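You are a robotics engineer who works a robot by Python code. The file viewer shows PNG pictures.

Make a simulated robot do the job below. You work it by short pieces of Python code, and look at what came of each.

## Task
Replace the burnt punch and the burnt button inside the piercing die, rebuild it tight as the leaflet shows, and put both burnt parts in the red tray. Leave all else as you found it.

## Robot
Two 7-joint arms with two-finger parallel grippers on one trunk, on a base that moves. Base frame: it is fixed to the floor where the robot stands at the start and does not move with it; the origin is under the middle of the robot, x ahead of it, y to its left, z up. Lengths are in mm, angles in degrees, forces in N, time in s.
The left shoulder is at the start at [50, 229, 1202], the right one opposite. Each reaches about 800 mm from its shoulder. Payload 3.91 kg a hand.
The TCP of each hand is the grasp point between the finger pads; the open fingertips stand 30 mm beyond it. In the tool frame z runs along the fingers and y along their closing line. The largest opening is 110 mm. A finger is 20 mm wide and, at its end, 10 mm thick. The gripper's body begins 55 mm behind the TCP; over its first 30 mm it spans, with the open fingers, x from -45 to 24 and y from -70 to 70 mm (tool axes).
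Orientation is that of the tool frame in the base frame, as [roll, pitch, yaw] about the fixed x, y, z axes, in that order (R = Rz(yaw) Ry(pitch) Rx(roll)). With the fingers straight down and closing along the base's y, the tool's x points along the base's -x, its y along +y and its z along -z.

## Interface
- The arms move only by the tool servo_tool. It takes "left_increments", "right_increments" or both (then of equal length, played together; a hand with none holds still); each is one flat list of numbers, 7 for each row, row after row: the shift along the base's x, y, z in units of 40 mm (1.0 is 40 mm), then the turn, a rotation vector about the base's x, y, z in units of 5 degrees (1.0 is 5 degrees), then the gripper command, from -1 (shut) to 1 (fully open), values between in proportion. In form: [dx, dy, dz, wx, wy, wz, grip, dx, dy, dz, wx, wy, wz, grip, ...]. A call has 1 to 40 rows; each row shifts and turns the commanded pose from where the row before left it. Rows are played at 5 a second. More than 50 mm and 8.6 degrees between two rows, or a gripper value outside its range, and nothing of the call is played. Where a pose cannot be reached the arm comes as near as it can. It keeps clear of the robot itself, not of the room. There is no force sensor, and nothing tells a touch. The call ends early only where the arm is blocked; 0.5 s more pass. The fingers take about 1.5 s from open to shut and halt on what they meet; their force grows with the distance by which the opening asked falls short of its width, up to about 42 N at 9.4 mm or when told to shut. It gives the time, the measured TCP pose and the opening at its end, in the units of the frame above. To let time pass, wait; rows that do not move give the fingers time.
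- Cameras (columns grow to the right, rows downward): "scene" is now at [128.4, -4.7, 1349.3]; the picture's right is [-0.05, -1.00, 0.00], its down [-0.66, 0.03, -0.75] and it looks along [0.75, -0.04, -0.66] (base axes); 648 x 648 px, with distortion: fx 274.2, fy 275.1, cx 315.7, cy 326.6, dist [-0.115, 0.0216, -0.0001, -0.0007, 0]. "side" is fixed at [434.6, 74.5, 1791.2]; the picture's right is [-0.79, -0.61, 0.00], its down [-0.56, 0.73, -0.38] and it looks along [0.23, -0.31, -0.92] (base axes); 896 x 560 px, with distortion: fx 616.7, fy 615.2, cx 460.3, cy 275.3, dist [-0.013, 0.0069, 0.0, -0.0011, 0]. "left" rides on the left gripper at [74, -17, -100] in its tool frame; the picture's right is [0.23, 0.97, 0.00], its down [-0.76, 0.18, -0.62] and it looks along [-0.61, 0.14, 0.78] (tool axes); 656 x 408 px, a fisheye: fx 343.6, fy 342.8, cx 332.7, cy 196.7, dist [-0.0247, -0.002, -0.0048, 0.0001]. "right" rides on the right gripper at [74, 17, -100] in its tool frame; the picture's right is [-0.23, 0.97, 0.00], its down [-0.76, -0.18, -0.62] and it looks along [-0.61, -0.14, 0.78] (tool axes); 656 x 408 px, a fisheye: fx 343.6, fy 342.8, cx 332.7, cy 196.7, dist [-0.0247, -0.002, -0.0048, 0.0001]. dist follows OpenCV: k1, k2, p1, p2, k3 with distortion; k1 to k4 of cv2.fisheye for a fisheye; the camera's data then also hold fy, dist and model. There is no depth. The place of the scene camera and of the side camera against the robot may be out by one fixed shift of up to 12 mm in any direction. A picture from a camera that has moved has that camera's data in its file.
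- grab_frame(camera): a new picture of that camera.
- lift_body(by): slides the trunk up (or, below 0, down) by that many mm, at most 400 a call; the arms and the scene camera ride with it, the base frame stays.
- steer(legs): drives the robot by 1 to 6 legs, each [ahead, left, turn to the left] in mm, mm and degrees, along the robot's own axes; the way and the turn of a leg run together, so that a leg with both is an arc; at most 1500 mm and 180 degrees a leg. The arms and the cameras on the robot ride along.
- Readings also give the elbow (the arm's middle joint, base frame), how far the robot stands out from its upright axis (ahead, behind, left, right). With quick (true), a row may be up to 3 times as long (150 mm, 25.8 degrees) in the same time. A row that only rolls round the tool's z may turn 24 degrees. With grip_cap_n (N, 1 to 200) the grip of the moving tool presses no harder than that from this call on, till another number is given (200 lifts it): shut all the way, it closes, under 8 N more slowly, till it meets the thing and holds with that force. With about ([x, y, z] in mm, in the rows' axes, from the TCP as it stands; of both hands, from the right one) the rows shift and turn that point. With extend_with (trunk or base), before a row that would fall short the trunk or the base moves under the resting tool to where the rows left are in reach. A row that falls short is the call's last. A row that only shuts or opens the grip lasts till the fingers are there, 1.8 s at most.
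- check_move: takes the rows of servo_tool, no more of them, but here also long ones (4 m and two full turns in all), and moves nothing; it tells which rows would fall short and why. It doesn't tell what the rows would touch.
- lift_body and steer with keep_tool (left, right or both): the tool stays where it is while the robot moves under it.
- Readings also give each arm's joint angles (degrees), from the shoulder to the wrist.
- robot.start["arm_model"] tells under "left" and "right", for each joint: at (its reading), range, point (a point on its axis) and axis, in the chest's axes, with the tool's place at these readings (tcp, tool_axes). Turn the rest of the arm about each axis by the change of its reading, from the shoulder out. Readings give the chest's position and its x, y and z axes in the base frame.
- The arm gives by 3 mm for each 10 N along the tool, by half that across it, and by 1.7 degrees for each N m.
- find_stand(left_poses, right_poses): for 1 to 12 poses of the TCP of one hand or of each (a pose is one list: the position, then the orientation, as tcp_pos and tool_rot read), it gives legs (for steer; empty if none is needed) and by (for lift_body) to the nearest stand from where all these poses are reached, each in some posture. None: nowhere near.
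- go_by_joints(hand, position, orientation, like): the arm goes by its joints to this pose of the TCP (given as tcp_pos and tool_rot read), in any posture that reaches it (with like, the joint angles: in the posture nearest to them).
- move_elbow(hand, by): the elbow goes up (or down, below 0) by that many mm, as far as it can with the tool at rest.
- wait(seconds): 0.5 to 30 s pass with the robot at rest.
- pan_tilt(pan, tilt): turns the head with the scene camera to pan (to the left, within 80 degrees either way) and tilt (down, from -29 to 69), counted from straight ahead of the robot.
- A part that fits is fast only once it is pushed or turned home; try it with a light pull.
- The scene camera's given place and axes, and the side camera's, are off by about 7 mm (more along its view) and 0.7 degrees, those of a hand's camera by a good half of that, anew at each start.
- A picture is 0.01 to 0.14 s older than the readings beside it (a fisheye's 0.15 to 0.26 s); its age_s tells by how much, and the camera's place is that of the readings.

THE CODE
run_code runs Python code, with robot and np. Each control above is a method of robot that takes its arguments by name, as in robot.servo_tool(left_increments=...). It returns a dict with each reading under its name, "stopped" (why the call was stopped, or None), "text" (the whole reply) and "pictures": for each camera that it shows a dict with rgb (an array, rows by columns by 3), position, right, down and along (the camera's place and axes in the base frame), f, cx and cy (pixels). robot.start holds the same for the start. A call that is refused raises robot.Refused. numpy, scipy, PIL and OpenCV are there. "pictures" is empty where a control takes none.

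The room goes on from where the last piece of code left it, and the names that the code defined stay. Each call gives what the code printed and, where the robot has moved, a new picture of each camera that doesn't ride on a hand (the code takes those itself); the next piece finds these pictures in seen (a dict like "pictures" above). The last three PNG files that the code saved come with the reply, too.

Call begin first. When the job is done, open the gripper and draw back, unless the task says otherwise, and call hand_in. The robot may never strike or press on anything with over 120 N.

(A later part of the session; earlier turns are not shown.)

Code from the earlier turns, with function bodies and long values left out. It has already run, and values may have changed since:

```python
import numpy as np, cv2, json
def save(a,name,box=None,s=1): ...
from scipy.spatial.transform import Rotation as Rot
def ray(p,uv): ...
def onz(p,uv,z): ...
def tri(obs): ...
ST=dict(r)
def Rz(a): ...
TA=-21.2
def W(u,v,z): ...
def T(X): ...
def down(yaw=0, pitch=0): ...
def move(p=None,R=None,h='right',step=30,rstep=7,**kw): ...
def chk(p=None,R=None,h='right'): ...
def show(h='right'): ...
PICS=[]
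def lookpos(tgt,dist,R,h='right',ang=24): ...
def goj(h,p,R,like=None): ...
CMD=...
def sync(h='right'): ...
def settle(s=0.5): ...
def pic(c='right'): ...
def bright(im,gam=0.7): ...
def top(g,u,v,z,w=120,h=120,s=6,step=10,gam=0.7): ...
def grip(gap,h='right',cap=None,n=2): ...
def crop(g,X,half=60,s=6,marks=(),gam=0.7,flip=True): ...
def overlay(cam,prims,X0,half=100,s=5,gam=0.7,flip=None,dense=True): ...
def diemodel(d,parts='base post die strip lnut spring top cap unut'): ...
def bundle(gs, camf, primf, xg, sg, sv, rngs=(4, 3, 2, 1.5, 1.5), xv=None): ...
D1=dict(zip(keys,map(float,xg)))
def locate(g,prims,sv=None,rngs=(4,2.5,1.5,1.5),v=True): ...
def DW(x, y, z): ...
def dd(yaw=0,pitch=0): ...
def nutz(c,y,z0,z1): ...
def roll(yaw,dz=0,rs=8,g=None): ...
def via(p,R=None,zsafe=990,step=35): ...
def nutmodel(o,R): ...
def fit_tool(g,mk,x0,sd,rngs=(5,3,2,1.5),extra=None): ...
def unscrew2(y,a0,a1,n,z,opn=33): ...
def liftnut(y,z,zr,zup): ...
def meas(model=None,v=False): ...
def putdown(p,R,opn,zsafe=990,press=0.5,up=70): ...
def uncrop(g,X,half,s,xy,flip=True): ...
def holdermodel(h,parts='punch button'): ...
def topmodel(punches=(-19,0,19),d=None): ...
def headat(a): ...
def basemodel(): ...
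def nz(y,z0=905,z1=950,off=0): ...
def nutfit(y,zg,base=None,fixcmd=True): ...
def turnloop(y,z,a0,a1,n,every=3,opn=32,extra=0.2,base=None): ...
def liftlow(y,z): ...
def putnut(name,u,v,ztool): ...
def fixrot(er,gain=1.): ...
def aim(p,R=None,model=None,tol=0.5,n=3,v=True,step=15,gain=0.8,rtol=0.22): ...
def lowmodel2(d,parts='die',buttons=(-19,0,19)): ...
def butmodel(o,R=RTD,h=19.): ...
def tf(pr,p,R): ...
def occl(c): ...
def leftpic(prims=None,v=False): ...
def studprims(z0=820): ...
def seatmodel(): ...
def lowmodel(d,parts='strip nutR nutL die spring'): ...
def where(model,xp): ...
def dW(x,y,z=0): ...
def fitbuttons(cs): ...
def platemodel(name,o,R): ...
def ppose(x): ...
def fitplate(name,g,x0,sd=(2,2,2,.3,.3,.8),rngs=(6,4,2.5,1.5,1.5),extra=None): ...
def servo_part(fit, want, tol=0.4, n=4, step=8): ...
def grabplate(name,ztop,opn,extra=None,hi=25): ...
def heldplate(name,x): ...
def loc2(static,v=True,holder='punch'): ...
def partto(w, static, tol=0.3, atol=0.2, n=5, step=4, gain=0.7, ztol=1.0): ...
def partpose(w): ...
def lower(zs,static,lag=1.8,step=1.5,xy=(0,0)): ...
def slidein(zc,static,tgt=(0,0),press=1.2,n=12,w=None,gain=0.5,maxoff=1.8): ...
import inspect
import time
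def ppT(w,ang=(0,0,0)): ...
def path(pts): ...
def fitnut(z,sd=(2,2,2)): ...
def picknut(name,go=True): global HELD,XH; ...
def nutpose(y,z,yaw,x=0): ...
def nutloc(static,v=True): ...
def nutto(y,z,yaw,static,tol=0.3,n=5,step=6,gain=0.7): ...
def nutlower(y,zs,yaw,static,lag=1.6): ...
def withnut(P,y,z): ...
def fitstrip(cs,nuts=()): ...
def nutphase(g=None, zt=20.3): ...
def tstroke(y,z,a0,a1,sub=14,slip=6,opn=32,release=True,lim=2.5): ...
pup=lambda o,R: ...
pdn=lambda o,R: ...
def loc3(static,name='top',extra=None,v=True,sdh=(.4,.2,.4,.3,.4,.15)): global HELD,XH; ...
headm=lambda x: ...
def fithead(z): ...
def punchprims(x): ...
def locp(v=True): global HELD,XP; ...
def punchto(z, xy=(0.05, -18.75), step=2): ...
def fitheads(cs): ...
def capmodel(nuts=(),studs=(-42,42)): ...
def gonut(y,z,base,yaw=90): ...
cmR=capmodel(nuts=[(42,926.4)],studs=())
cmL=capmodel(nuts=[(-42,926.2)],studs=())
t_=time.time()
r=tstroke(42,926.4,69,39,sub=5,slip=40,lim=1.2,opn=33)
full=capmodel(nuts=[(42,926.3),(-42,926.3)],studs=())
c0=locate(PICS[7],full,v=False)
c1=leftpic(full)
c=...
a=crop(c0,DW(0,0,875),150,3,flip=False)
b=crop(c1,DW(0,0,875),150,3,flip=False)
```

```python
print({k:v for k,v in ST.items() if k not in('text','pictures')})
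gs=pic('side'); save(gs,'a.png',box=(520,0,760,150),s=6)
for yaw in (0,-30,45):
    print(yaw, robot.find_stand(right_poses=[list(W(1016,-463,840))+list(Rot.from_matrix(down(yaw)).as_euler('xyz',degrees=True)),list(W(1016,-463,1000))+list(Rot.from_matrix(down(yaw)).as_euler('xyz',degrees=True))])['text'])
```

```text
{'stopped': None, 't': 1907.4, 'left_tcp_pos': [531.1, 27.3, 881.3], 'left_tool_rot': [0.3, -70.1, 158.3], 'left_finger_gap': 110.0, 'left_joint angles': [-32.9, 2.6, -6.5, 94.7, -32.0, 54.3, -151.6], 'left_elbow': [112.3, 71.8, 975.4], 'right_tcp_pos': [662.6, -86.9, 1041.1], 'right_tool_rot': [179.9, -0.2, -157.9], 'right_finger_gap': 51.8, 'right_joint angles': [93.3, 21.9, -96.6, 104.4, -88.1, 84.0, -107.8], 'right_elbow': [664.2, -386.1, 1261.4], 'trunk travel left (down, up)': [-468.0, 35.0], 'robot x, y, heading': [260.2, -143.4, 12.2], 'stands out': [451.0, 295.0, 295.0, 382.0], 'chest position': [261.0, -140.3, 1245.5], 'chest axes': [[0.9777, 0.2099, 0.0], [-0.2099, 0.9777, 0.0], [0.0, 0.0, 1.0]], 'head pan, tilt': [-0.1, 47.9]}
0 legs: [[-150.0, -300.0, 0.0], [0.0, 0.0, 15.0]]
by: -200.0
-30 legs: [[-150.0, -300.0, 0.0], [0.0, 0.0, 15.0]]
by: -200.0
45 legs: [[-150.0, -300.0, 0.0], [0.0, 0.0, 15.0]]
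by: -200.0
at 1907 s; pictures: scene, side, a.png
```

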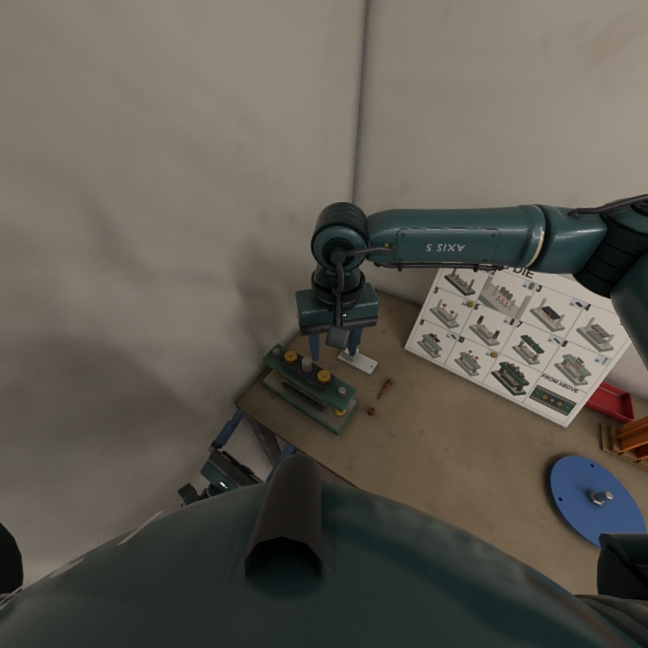

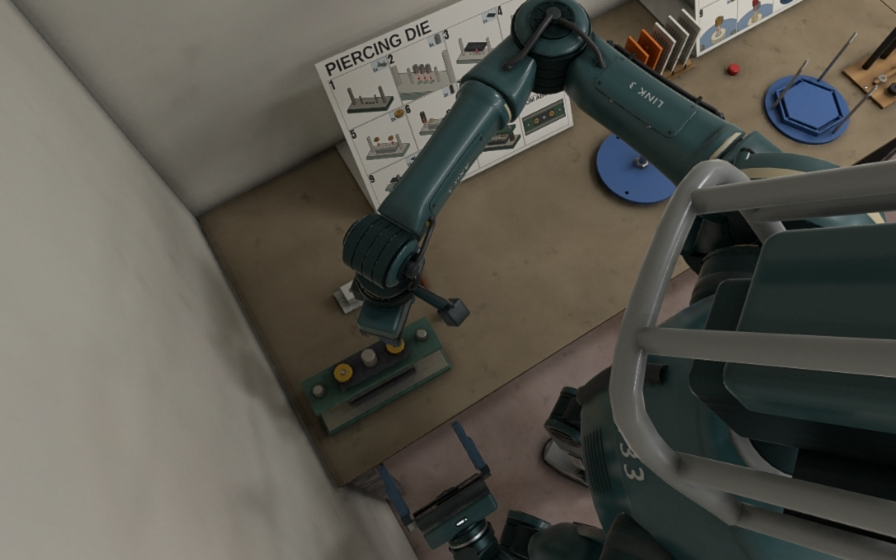

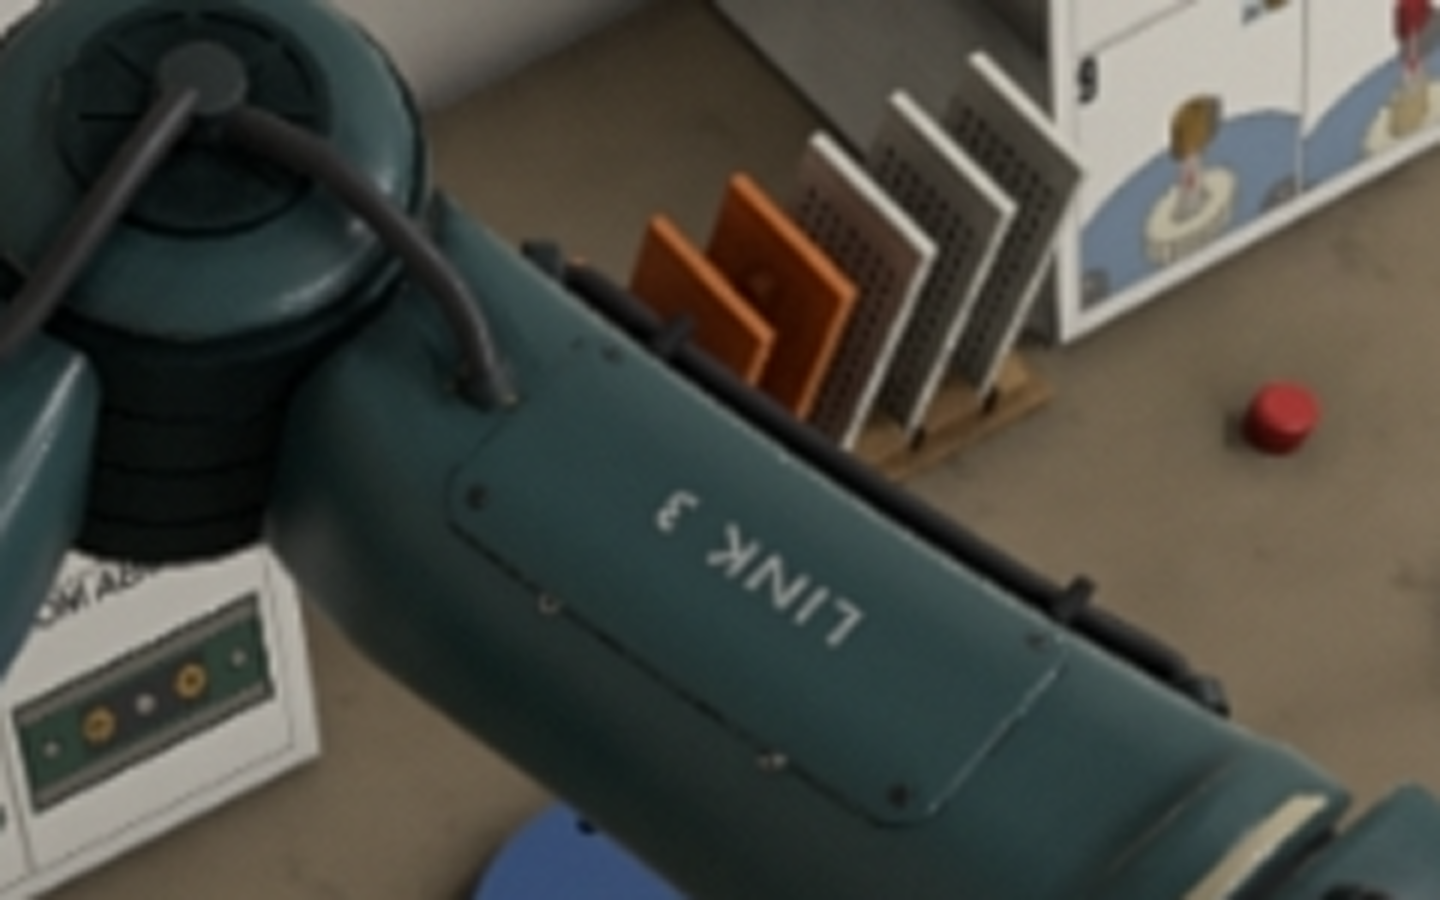

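```python
grip(100)
R1=down(0,15); p1=lookpos(W(1016,-463,800),430,R1); print(T(p1))
move(W(720,-100,1060),down(0),step=30)
print(chk(p1,R1)[:400])
move(p1,R1,step=25); settle(); show()
gA=pic(); save(gA['rgb'][::-1,::-1],'a.png',s=2.4)
```

```text
[ 844.68 -428.77 1054.35]
every row is in reach
right uvz [ 842.93 -429.12 1055.6 ] rot [179.9  14.9 158.5] gap 100.2 q [101.3, 119.5, -97.7, 104.9, -99.6, 79.3, -160.6] elb [ 505.73 -509.39 1224.3 ] chest [260.3, -141.7, 1251.3] t 1914.9
at 1915 s; pictures: scene, side, a.png
```

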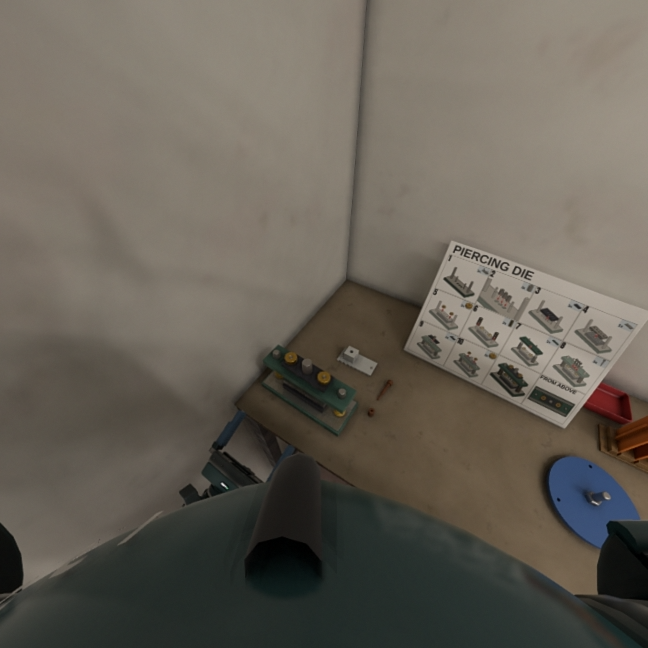

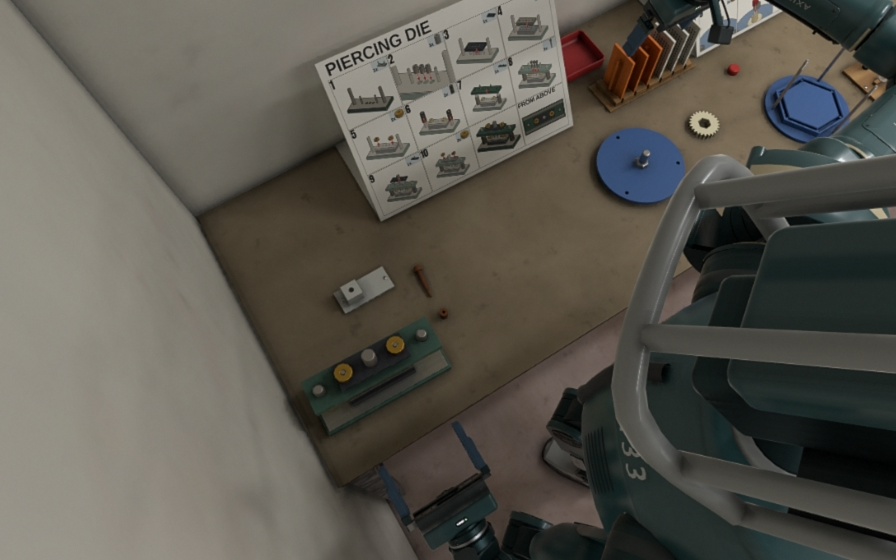

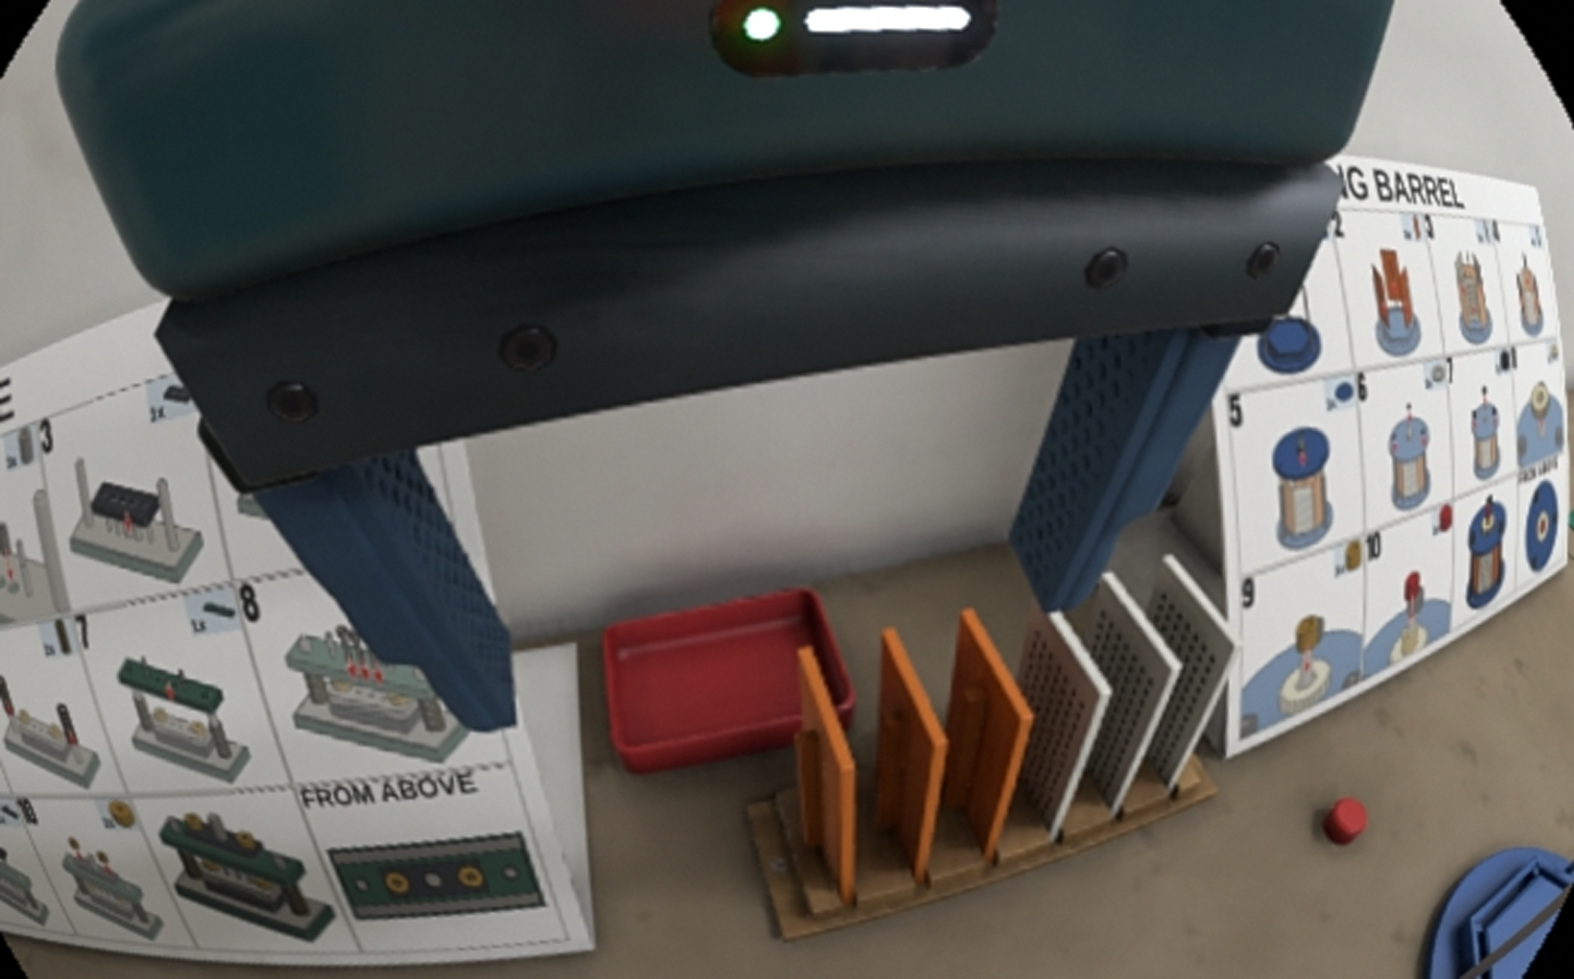

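```python
cA=meas()
R2=down(0,8); p2=W(890,-485,1075); print(chk(p2,R2)[:300])
move(p2,R2,step=20); settle(); cB=meas(); show()
save(cB['rgb'][::-1,::-1],'a.png',s=2.4)
R3=down(0,20); p3=W(790,-380,1020); print(chk(p3,R3)[:300])
move(p3,R3,step=20); settle(); cC=meas(); show()
save(cC['rgb'][::-1,::-1],'b.png',s=2.4)
```

```text
right hand would fall short: row 2 (row 2: joint 7 at its end (1 is at the shoulder); short by 8.0 mm and 1.0 degrees; another posture of the arm reaches the last pose; with extend_with the robot looks for a place from which the rows are in reach)
BIG ERR [-5.24  7.21 -2.1 ] [-0.11 -0.82 -0.07]
t: 1917.2
left_tcp_pos: [531.5, 27.3, 881.0]
left_tool_rot: [0.2, -70.1, 158.4]
left_finger_gap: 110.0
left_joint angles: [-32.5, 2.3, -6.3, 93.3, -32.0, 55.2, -152.0]
left_elbow: [109.4, 70.6, 978.7]
right_tcp_pos: [652.1, -765.4, 1072.9]
right_tool_rot: [179.8, 8.8, 158.7]
right_finger_gap: 100.2
right_joint angles: [88.2, 109.4, -87.4, 83.2, -90.5, 82.2, -172.7]
right_elbow: [336.3, -664.2, 1257.5]
right hand out of reach, approached as far as the arm can: row 4 (row 4: joint 7 at its end (1 is at the shoulder); short by 8.0 mm and 1.0 degrees)
right joints allow a turn about the tool's z of: [340.0, 0.0]
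trunk travel left (down, up): [-468.0, 35.0]
robot x, y, heading: [260.2, -143.4, 12.2]
stands out: [362.0, 295.0, 295.0, 754.0]
chest position: [260.3, -141.8, 1251.7]
chest axes: [[0.9777, 0.2099, 0.0], [-0.2099, 0.9777, 0.0001], [0.0, -0.0001, 1.0]]
head pan, tilt: [-0.1, 47.9]
Traceback (most recent call last):
  File "code141", line 3, in <module>
    move(p2,R2,step=20); settle(); cB=meas(); show()
    ~~~~^^^^^^^^^^^^^^^
  File "code4", line 37, in move
    return play(h,rows_for(dp,rv,GR[h],step,rstep),**kw)
  File "code22", line 21, in play
    print('BIG ERR',T(e),er); print(r['text']); raise RuntimeError('big tracking error')
                                                ^^^^^^^^^^^^^^^^^^^^^^^^^^^^^^^^^^^^^^^^
RuntimeError: big tracking error
at 1917 s; pictures: scene, side
```

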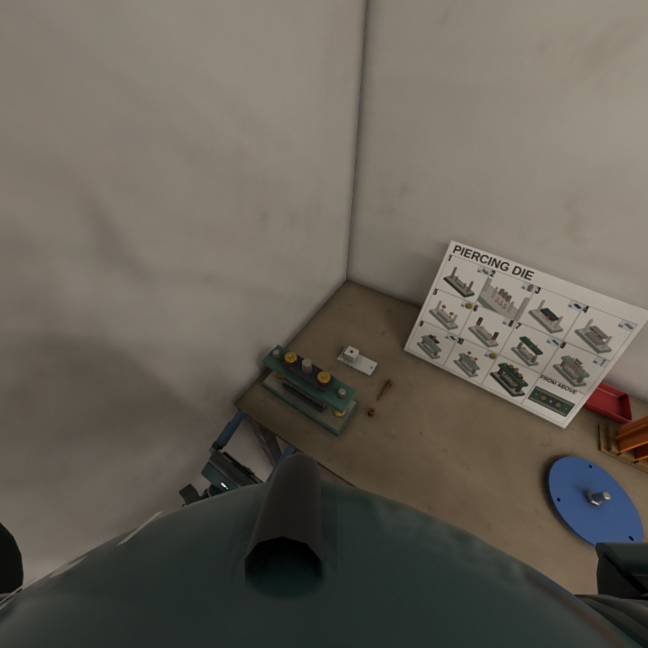

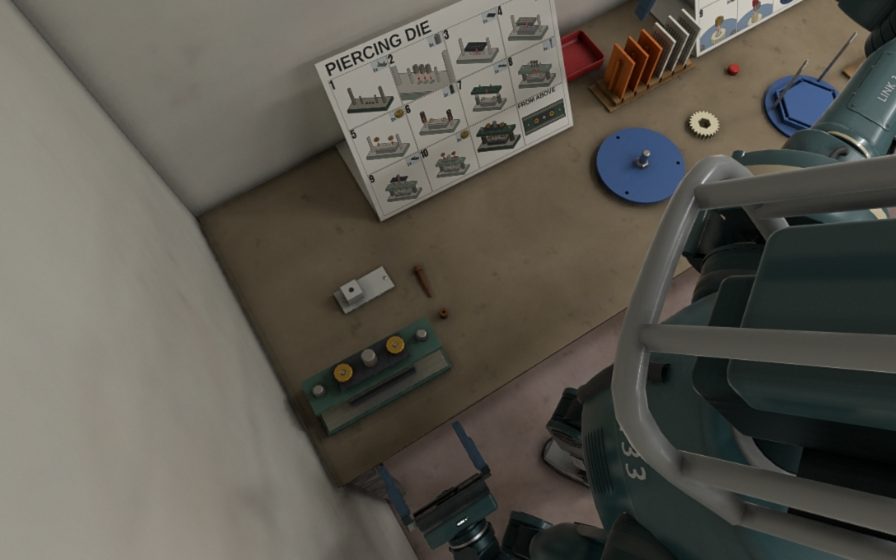

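```python
sync('right'); settle(); cB=meas(); show()
save(cB['rgb'][::-1,::-1],'a.png',s=2.4)
R3=down(0,20); p3=W(790,-380,1020); t=chk(p3,R3); print(t[:300])
if t.startswith('every'):
    move(p3,R3,step=20); settle(); cC=meas(); show()
    save(cC['rgb'][::-1,::-1],'b.png',s=2.4)
```

```text
right uvz [ 884.9  -479.55 1072.4 ] rot [179.8   8.6 158.7] gap 100.2 q [88.2, 109.4, -87.6, 83.2, -90.4, 82.1, -172.7] elb [ 553.73 -497.64 1257.5 ] chest [260.3, -141.7, 1251.7] t 1917.7
every row is in reach
right uvz [ 790.37 -379.89 1021.9 ] rot [-179.9   19.9  158.6] gap 100.2 q [86.8, 126.9, -98.9, 123.7, -106.2, 62.7, -145.6] elb [ 463.5  -509.46 1257.4 ] chest [260.7, -140.7, 1250.3] t 1920.3
at 1920 s; pictures: scene, side, a.png, b.png
```

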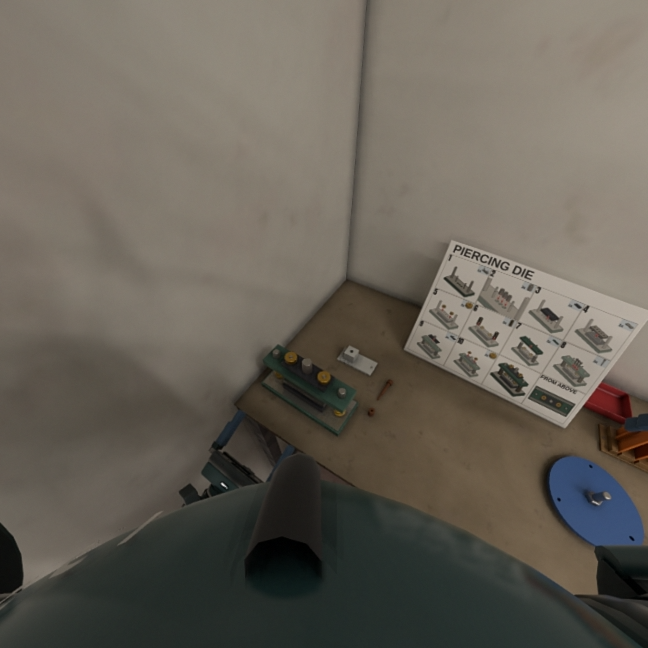

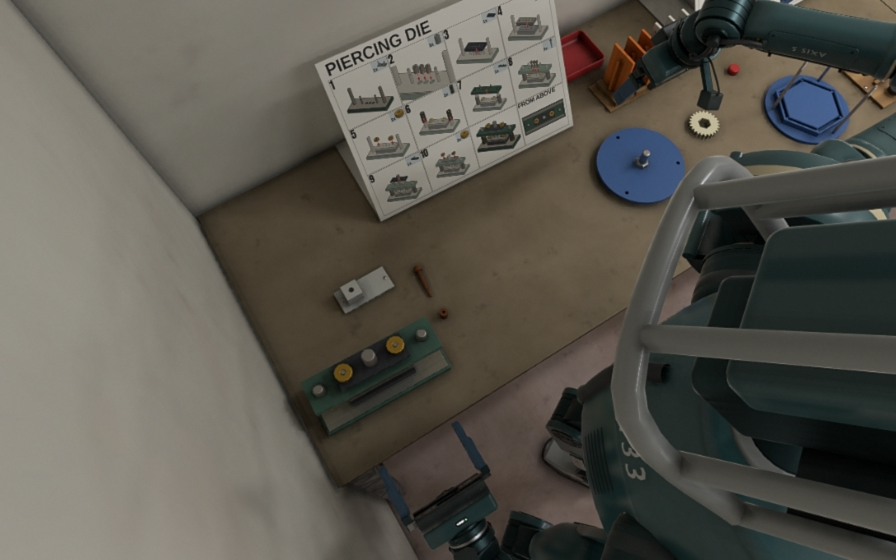

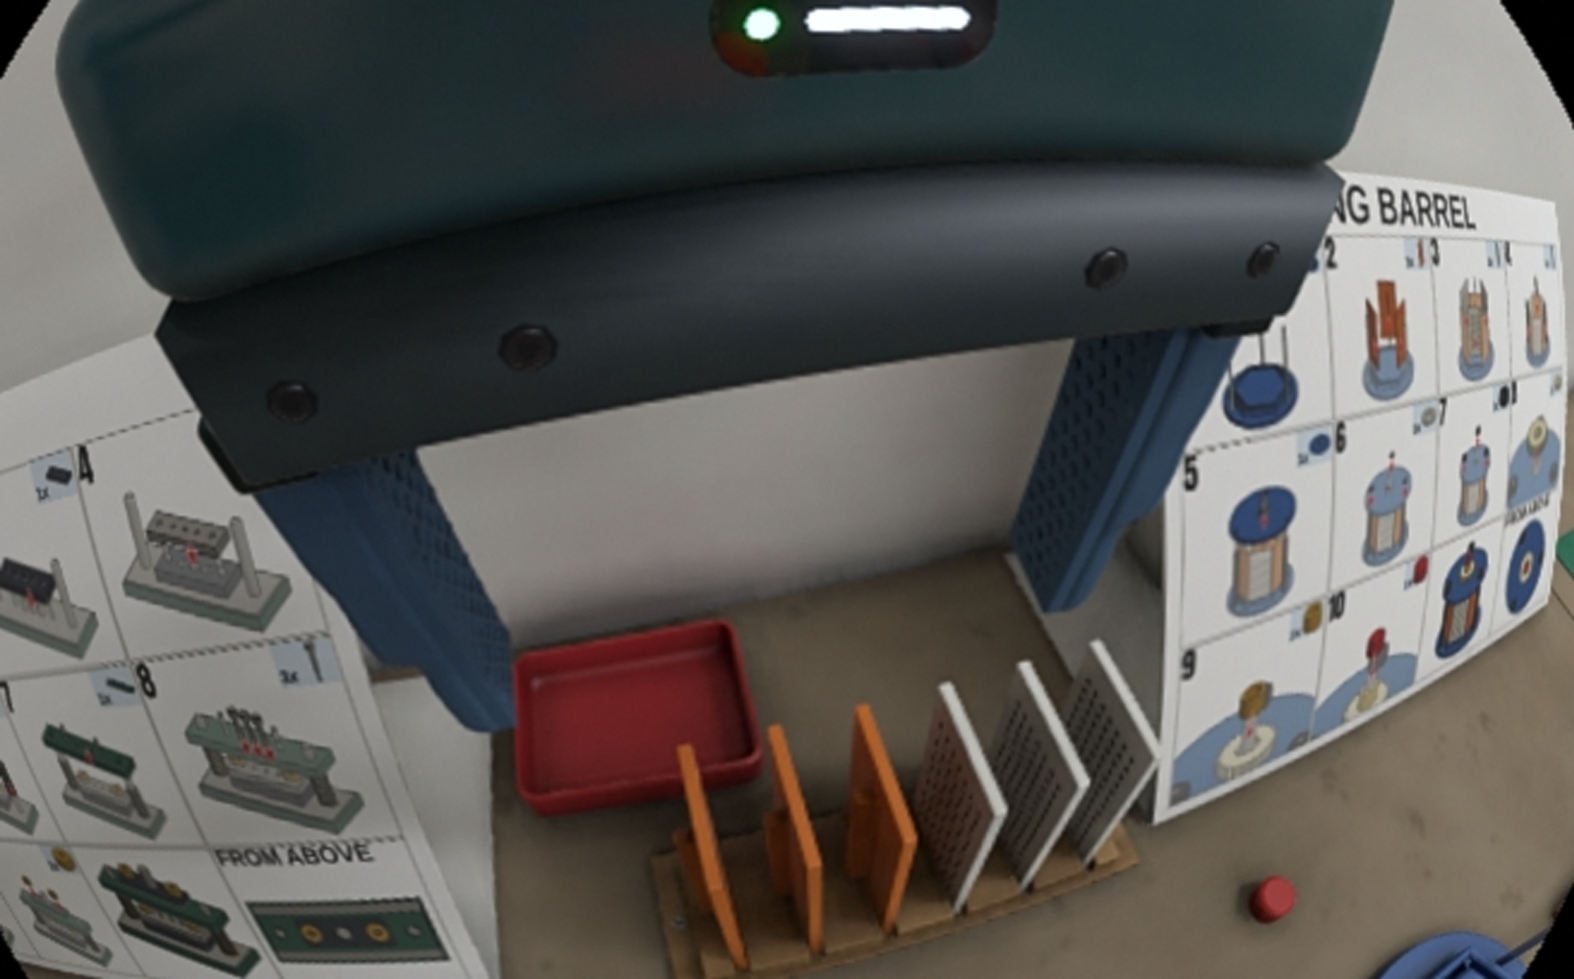

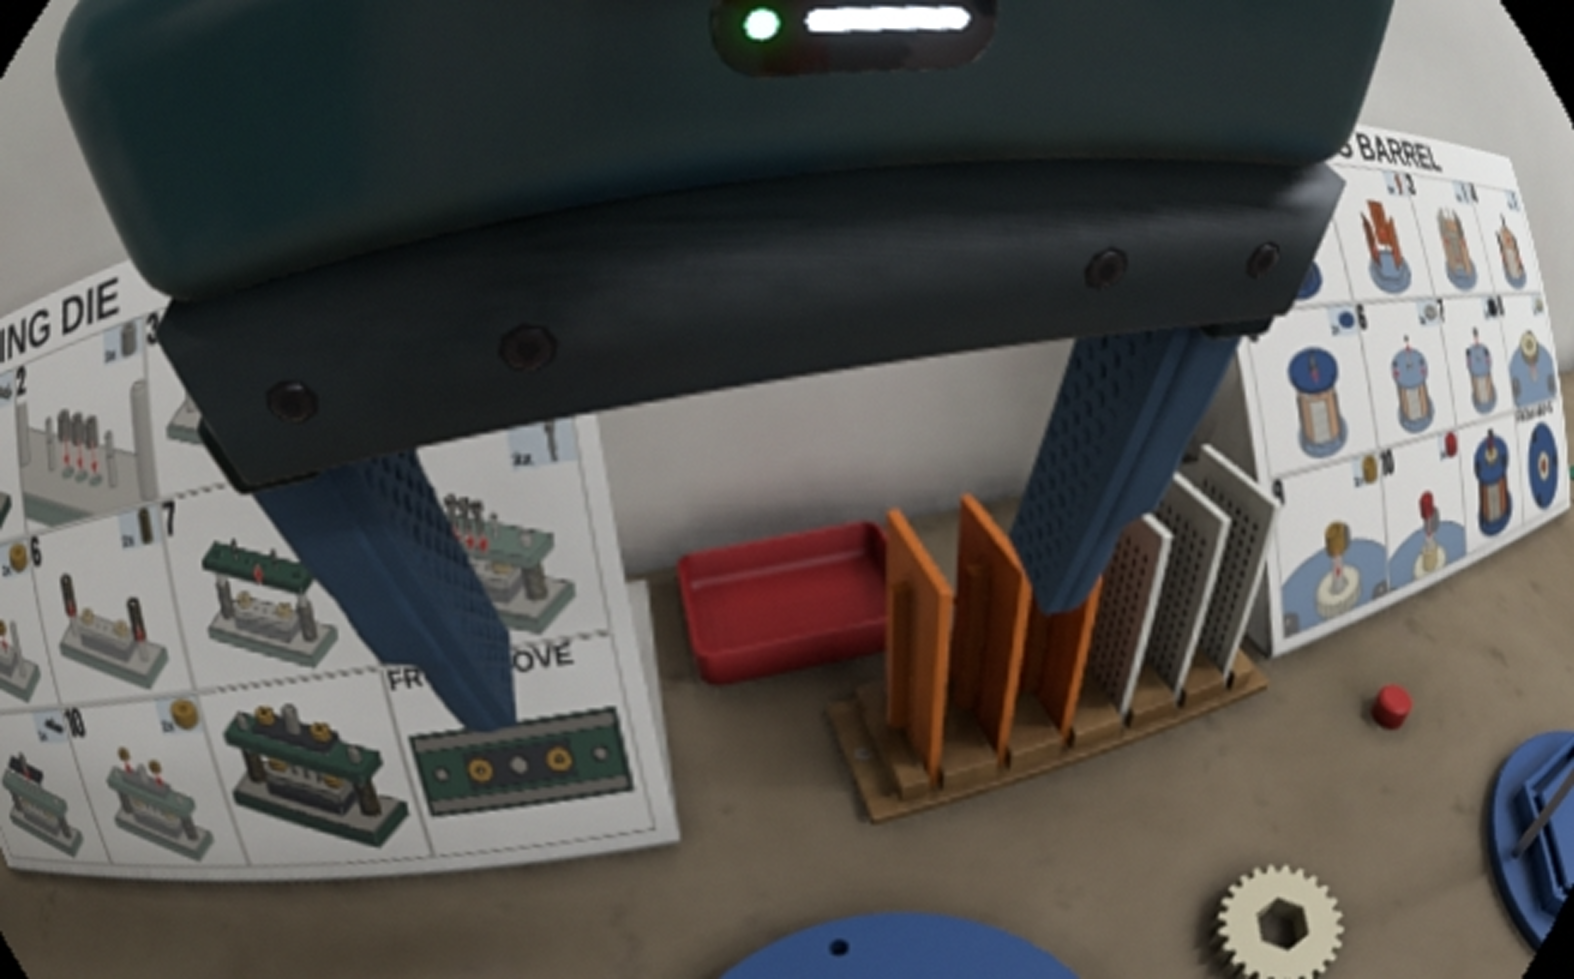

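```python
U=lambda x,y:np.array([655-((x+.5)/2.4-.5),407-((y+.5)/2.4-.5)])
pts={'tray BL':((603,627),(513,657),(678,557)),'tray BR':((816,588),(729,619),(872,520)),'tray FL':((622,757),(531,804),(702,660)),
'plate1 back top':((805,650),(684,747),(893,512)),'plate1 front top':((849,770),(718,893),(946,594)),
'plate2 back top':((887,631),(774,729),(966,497)),'plate3 back top':((967,611),(862,707),None),
'leaflet bottom R':((595,950),None,(680,840)),'foot back R':((577,643),None,(647,580))}
for k,v in pts.items():
    X,r=tri([(c,U(*q)) for c,q in zip((cA,cB,cC),v) if q is not None]); print(k,T(X),r)
print('wall',T(onz(cB,U(760,608),800)),T(onz(cB,U(980,555),800)),T(onz(cA,U(900,560),800)))
print('tray FR',T(onz(cB,U(764,762),823)))
for q,c in (((465,440),cA),((594,415),cC),((540,760),cA)):
    d=ray(c,U(*q)); o=c['position']; dv=T(d); ov=T(o); s=(-339-ov[1])/dv[1]; print('leaflet edge if v=-339',ov+s*dv)
save(np.hstack([top(cB,1020,-430,823,200,200,4,20),top(cA,1020,-430,823,200,200,4,20)]),'a.png')
```

```text
tray BL [1070.7  -368.23  824.77] [0.4 1.  0.8]
tray BR [1070.86 -486.13  822.86] [2.3 0.7 1.6]
tray FL [ 984.42 -370.2   820.09] [0.3 1.3 1.1]
plate1 back top [ 944.33 -453.12  914.37] [0.4 0.4 0.3]
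plate1 front top [ 888.13 -453.56  914.81] [0.4 0.5 0.5]
plate2 back top [ 944.19 -484.99  914.6 ] [0.3 0.2 0.2]
plate3 back top [ 943.8  -517.03  916.14] [0.2 0.2]
leaflet bottom R [ 893.56 -342.91  802.39] [0.2 0.2]
foot back R [1090.2  -348.14  797.61] [0.3 0.3]
wall [1092.7  -505.81  800.  ] [1096.82 -643.93  800.  ] [1102.49 -550.11  800.  ]
tray FR [ 981.56 -484.57  823.  ]
leaflet edge if v=-339 [1032.11 -339.    977.4 ]
leaflet edge if v=-339 [1068.18 -339.    921.72]
leaflet edge if v=-339 [ 961.81 -339.    857.99]
at 1920 s; pictures: a.png
```

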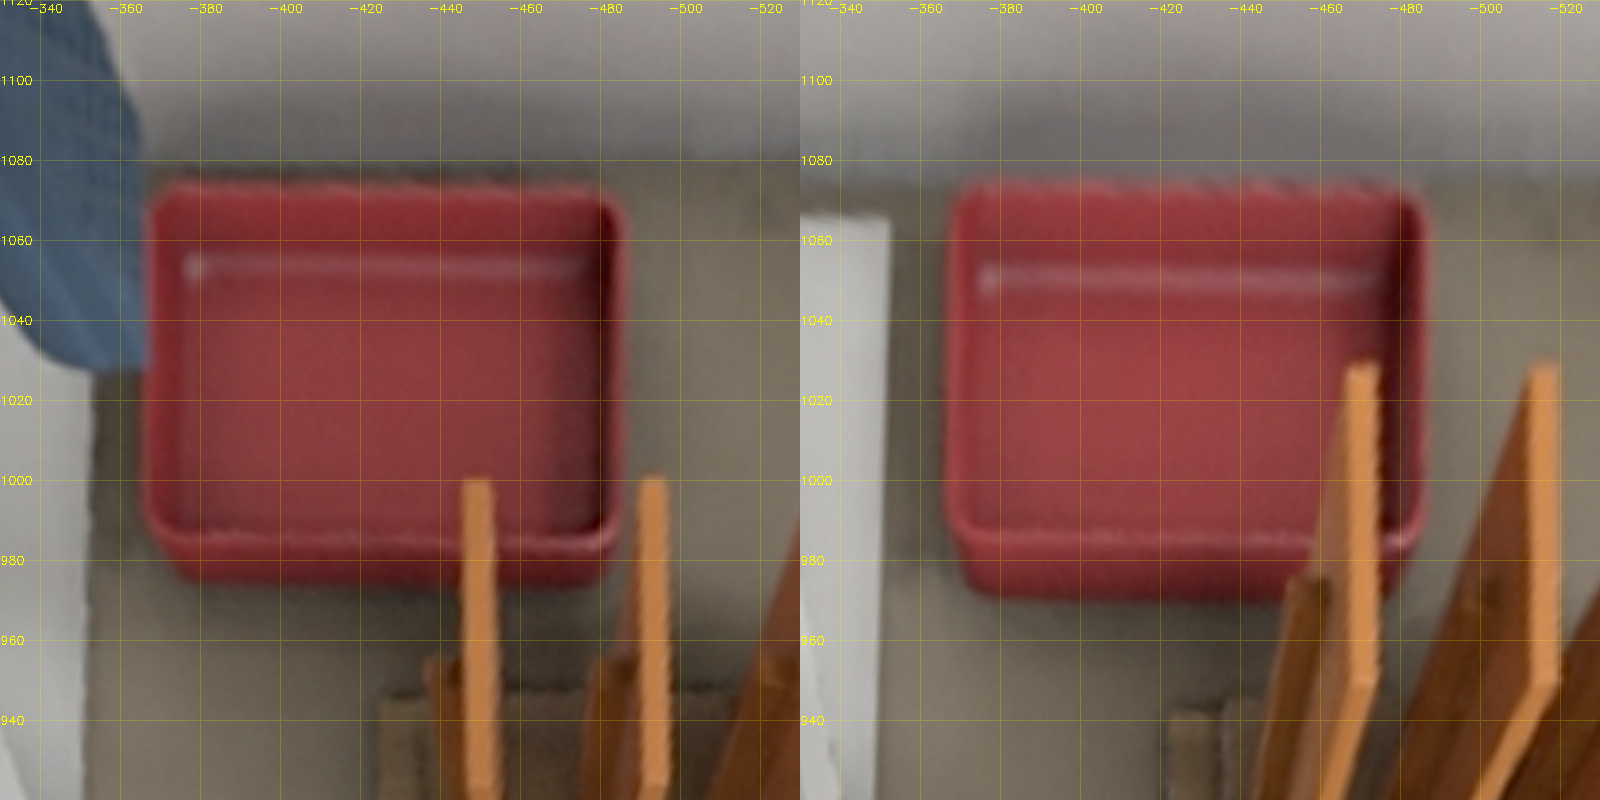

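```python
s0=robot.start['pictures']
print(s0.keys())
save(bright(s0['scene']['rgb'],0.7),'a.png',s=2)
if 'right' in s0: save(bright(np.hstack([s0['left']['rgb'],s0['right']['rgb']]),0.7),'b.png',s=1.4)
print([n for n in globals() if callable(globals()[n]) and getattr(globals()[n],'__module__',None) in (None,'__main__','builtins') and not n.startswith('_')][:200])
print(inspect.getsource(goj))
```

```text
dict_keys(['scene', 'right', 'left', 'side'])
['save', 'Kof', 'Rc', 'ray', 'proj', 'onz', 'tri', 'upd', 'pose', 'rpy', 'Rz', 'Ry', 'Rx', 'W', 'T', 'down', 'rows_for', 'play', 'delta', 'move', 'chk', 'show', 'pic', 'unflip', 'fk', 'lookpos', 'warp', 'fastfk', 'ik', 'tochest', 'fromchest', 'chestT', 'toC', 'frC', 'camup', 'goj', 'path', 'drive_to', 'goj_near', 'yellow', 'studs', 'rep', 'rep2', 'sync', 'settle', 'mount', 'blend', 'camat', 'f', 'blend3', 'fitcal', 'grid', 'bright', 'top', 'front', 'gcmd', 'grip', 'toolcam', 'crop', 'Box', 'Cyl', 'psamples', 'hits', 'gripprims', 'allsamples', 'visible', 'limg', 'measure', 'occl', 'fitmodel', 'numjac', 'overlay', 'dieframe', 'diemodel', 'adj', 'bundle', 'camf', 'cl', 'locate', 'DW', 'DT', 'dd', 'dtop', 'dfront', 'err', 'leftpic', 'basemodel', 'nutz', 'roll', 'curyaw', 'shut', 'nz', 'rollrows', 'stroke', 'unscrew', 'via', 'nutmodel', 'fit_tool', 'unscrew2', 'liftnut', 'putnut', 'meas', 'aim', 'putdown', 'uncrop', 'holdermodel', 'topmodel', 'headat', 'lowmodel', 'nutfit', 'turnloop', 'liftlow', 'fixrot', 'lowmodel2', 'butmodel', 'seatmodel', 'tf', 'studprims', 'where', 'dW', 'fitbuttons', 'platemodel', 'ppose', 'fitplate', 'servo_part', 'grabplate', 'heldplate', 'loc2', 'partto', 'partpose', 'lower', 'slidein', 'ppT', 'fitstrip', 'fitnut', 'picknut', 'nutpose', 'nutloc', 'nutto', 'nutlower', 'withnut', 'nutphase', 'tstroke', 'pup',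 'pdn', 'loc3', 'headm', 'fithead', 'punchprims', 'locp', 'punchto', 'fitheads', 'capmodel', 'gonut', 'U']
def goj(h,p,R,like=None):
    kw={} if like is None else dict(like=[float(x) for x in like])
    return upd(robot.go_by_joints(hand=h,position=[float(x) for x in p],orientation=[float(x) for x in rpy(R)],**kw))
at 1920 s; pictures: a.png, b.png
```

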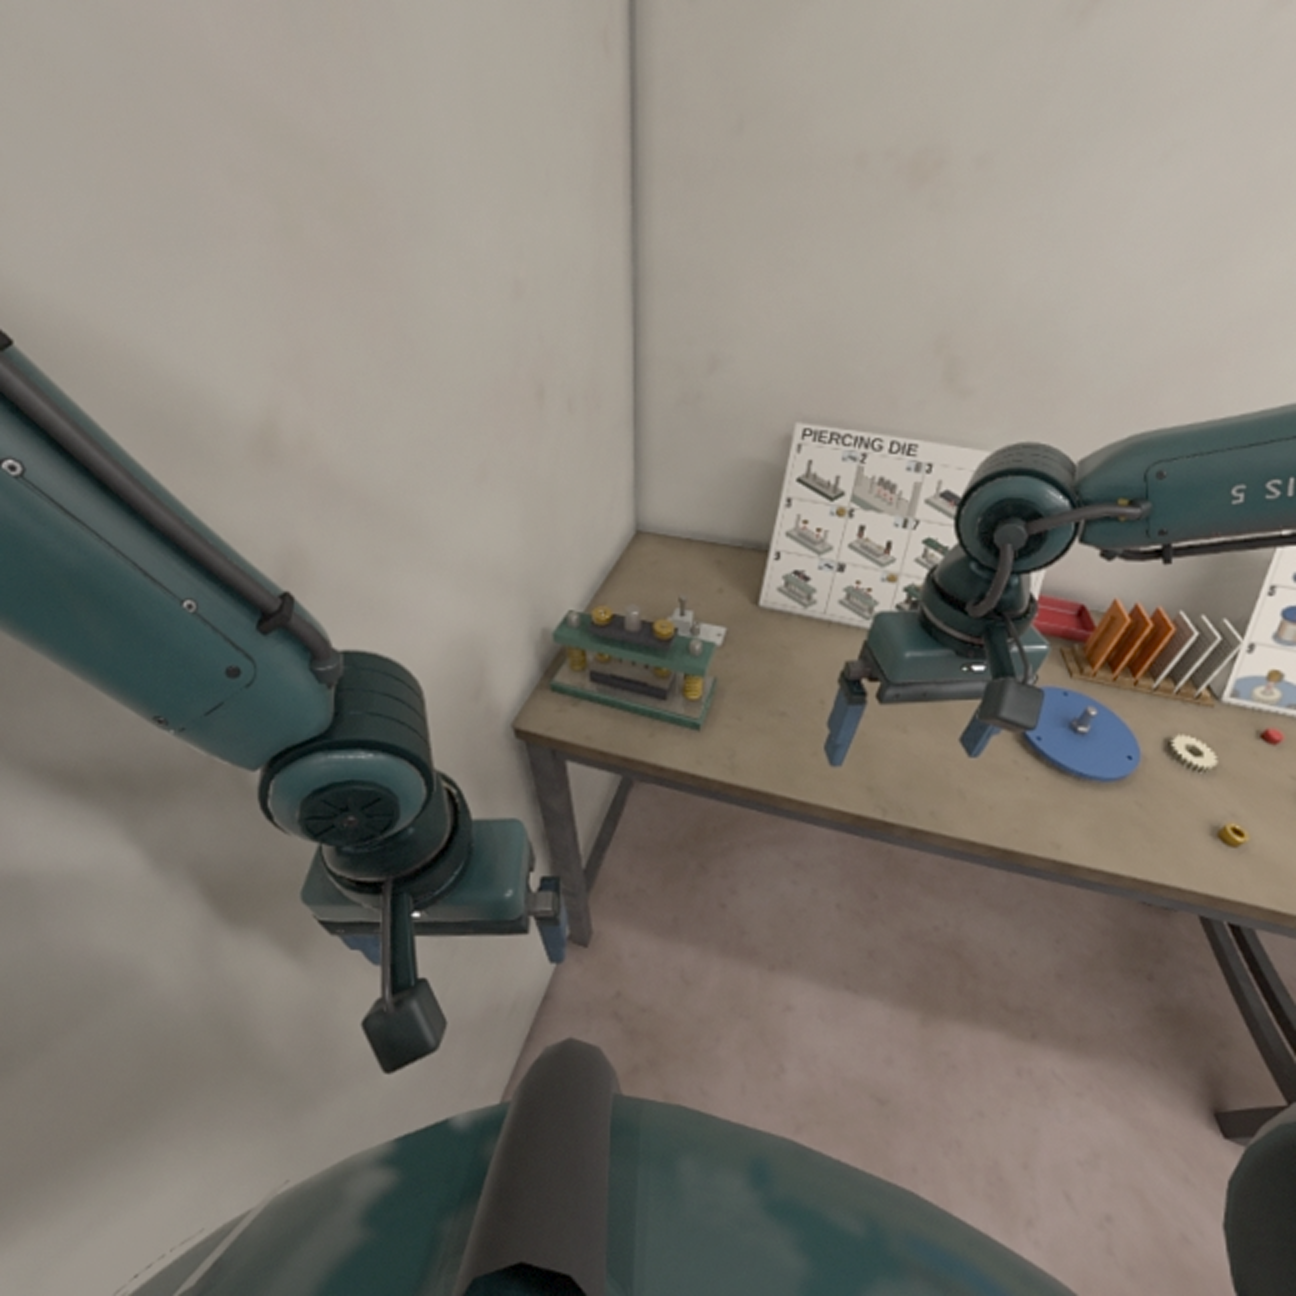

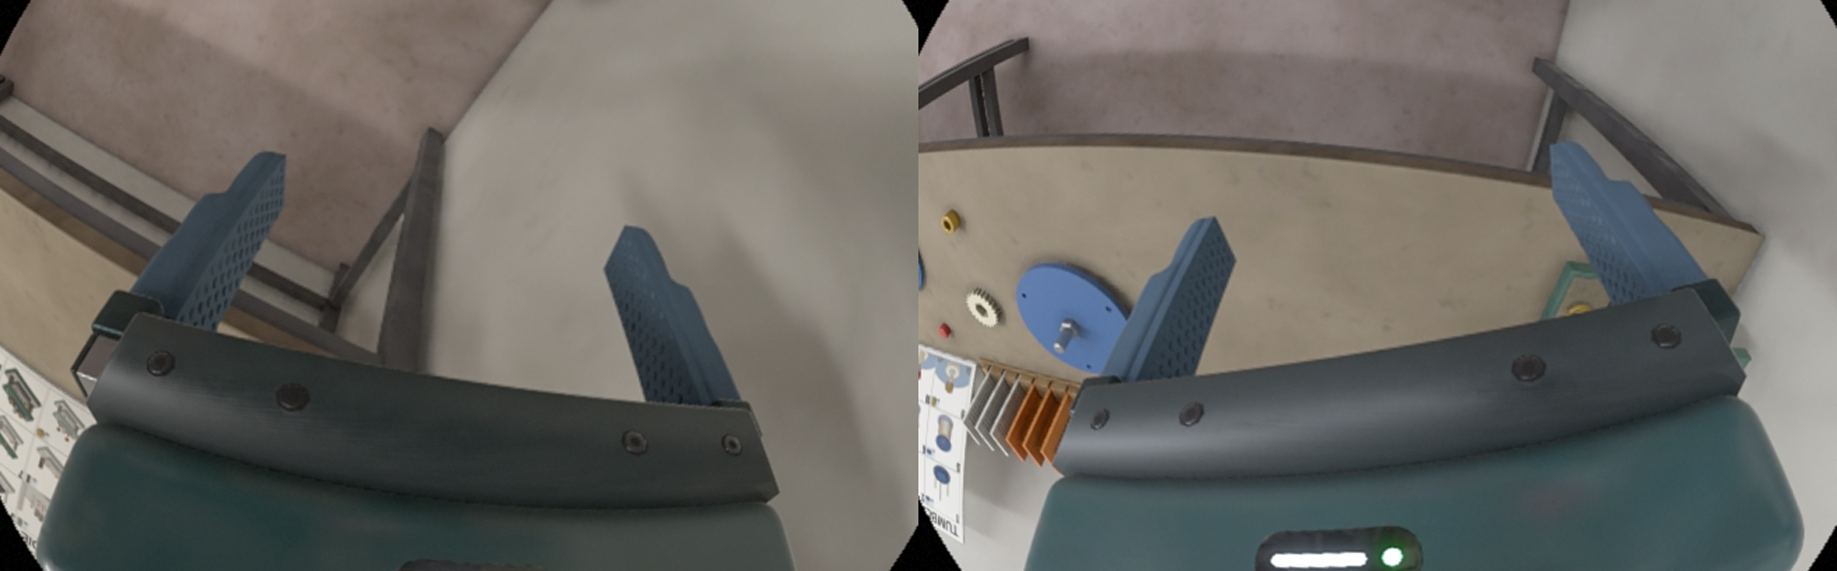

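```python
print('right leg',T(onz(s0['scene'],np.array([612.,562.]),0)))
grip(34)
move(W(720,-150,1020),down(0),step=30)
RB=down(85,15); pb=W(690,72,813)   # grasp point on the button, 25 mm beyond the TCP
pB=pb-RB@[0,0,25]
t=chk(pB-RB@[0,0,120],RB); print(t[:300])
move(pB-RB@[0,0,120],RB,step=25); settle(); c=meas(None,True)
t=chk(pB,RB); print(t[:300])
move(pB-RB@[0,0,55],RB,step=12); settle(); c=meas(None,True); show()
Rw=Rz(TA)
def fitbut(cs,u,v,z0=800):
    x,xv=bundle(cs,lambda g,x:g,lambda x,i:butmodel(W(x[0],x[1],z0+18),Rw,18),[u,v],[4,4],[[1e-3]*6]*len(cs),(8,5,3,2,1.5)); return x
x=fitbut([c],690,72); print(x,bundle.med)
save(overlay(c,butmodel(W(x[0],x[1],818),Rw,18),W(690,72,812),130,4),'a.png')
```

```text
right leg [  580.19 -1087.05     0.  ]
every row is in reach
tcp(die) [  38.85 -184.69  955.4 ] err [-1.52 -2.44  2.34] [-0.03 -0.3  -0.06] gap 33.7
every row is in reach
tcp(die) [  39.95 -166.02  891.83] err [-1.4  -0.56  1.55] [-0.05 -0.29 -0.09] gap 33.7
right uvz [687.85  50.89 891.7 ] rot [-179.7   15.  -116.2] gap 33.7 q [72.1, 48.9, -104.6, 118.7, -122.1, 58.6, -153.2] elb [ 755.83 -273.16 1176.5 ] chest [260.6, -140.0, 1247.8] t 1929.6
[689.8   73.35] [0.22]
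at 1930 s; pictures: scene, side, a.png
```

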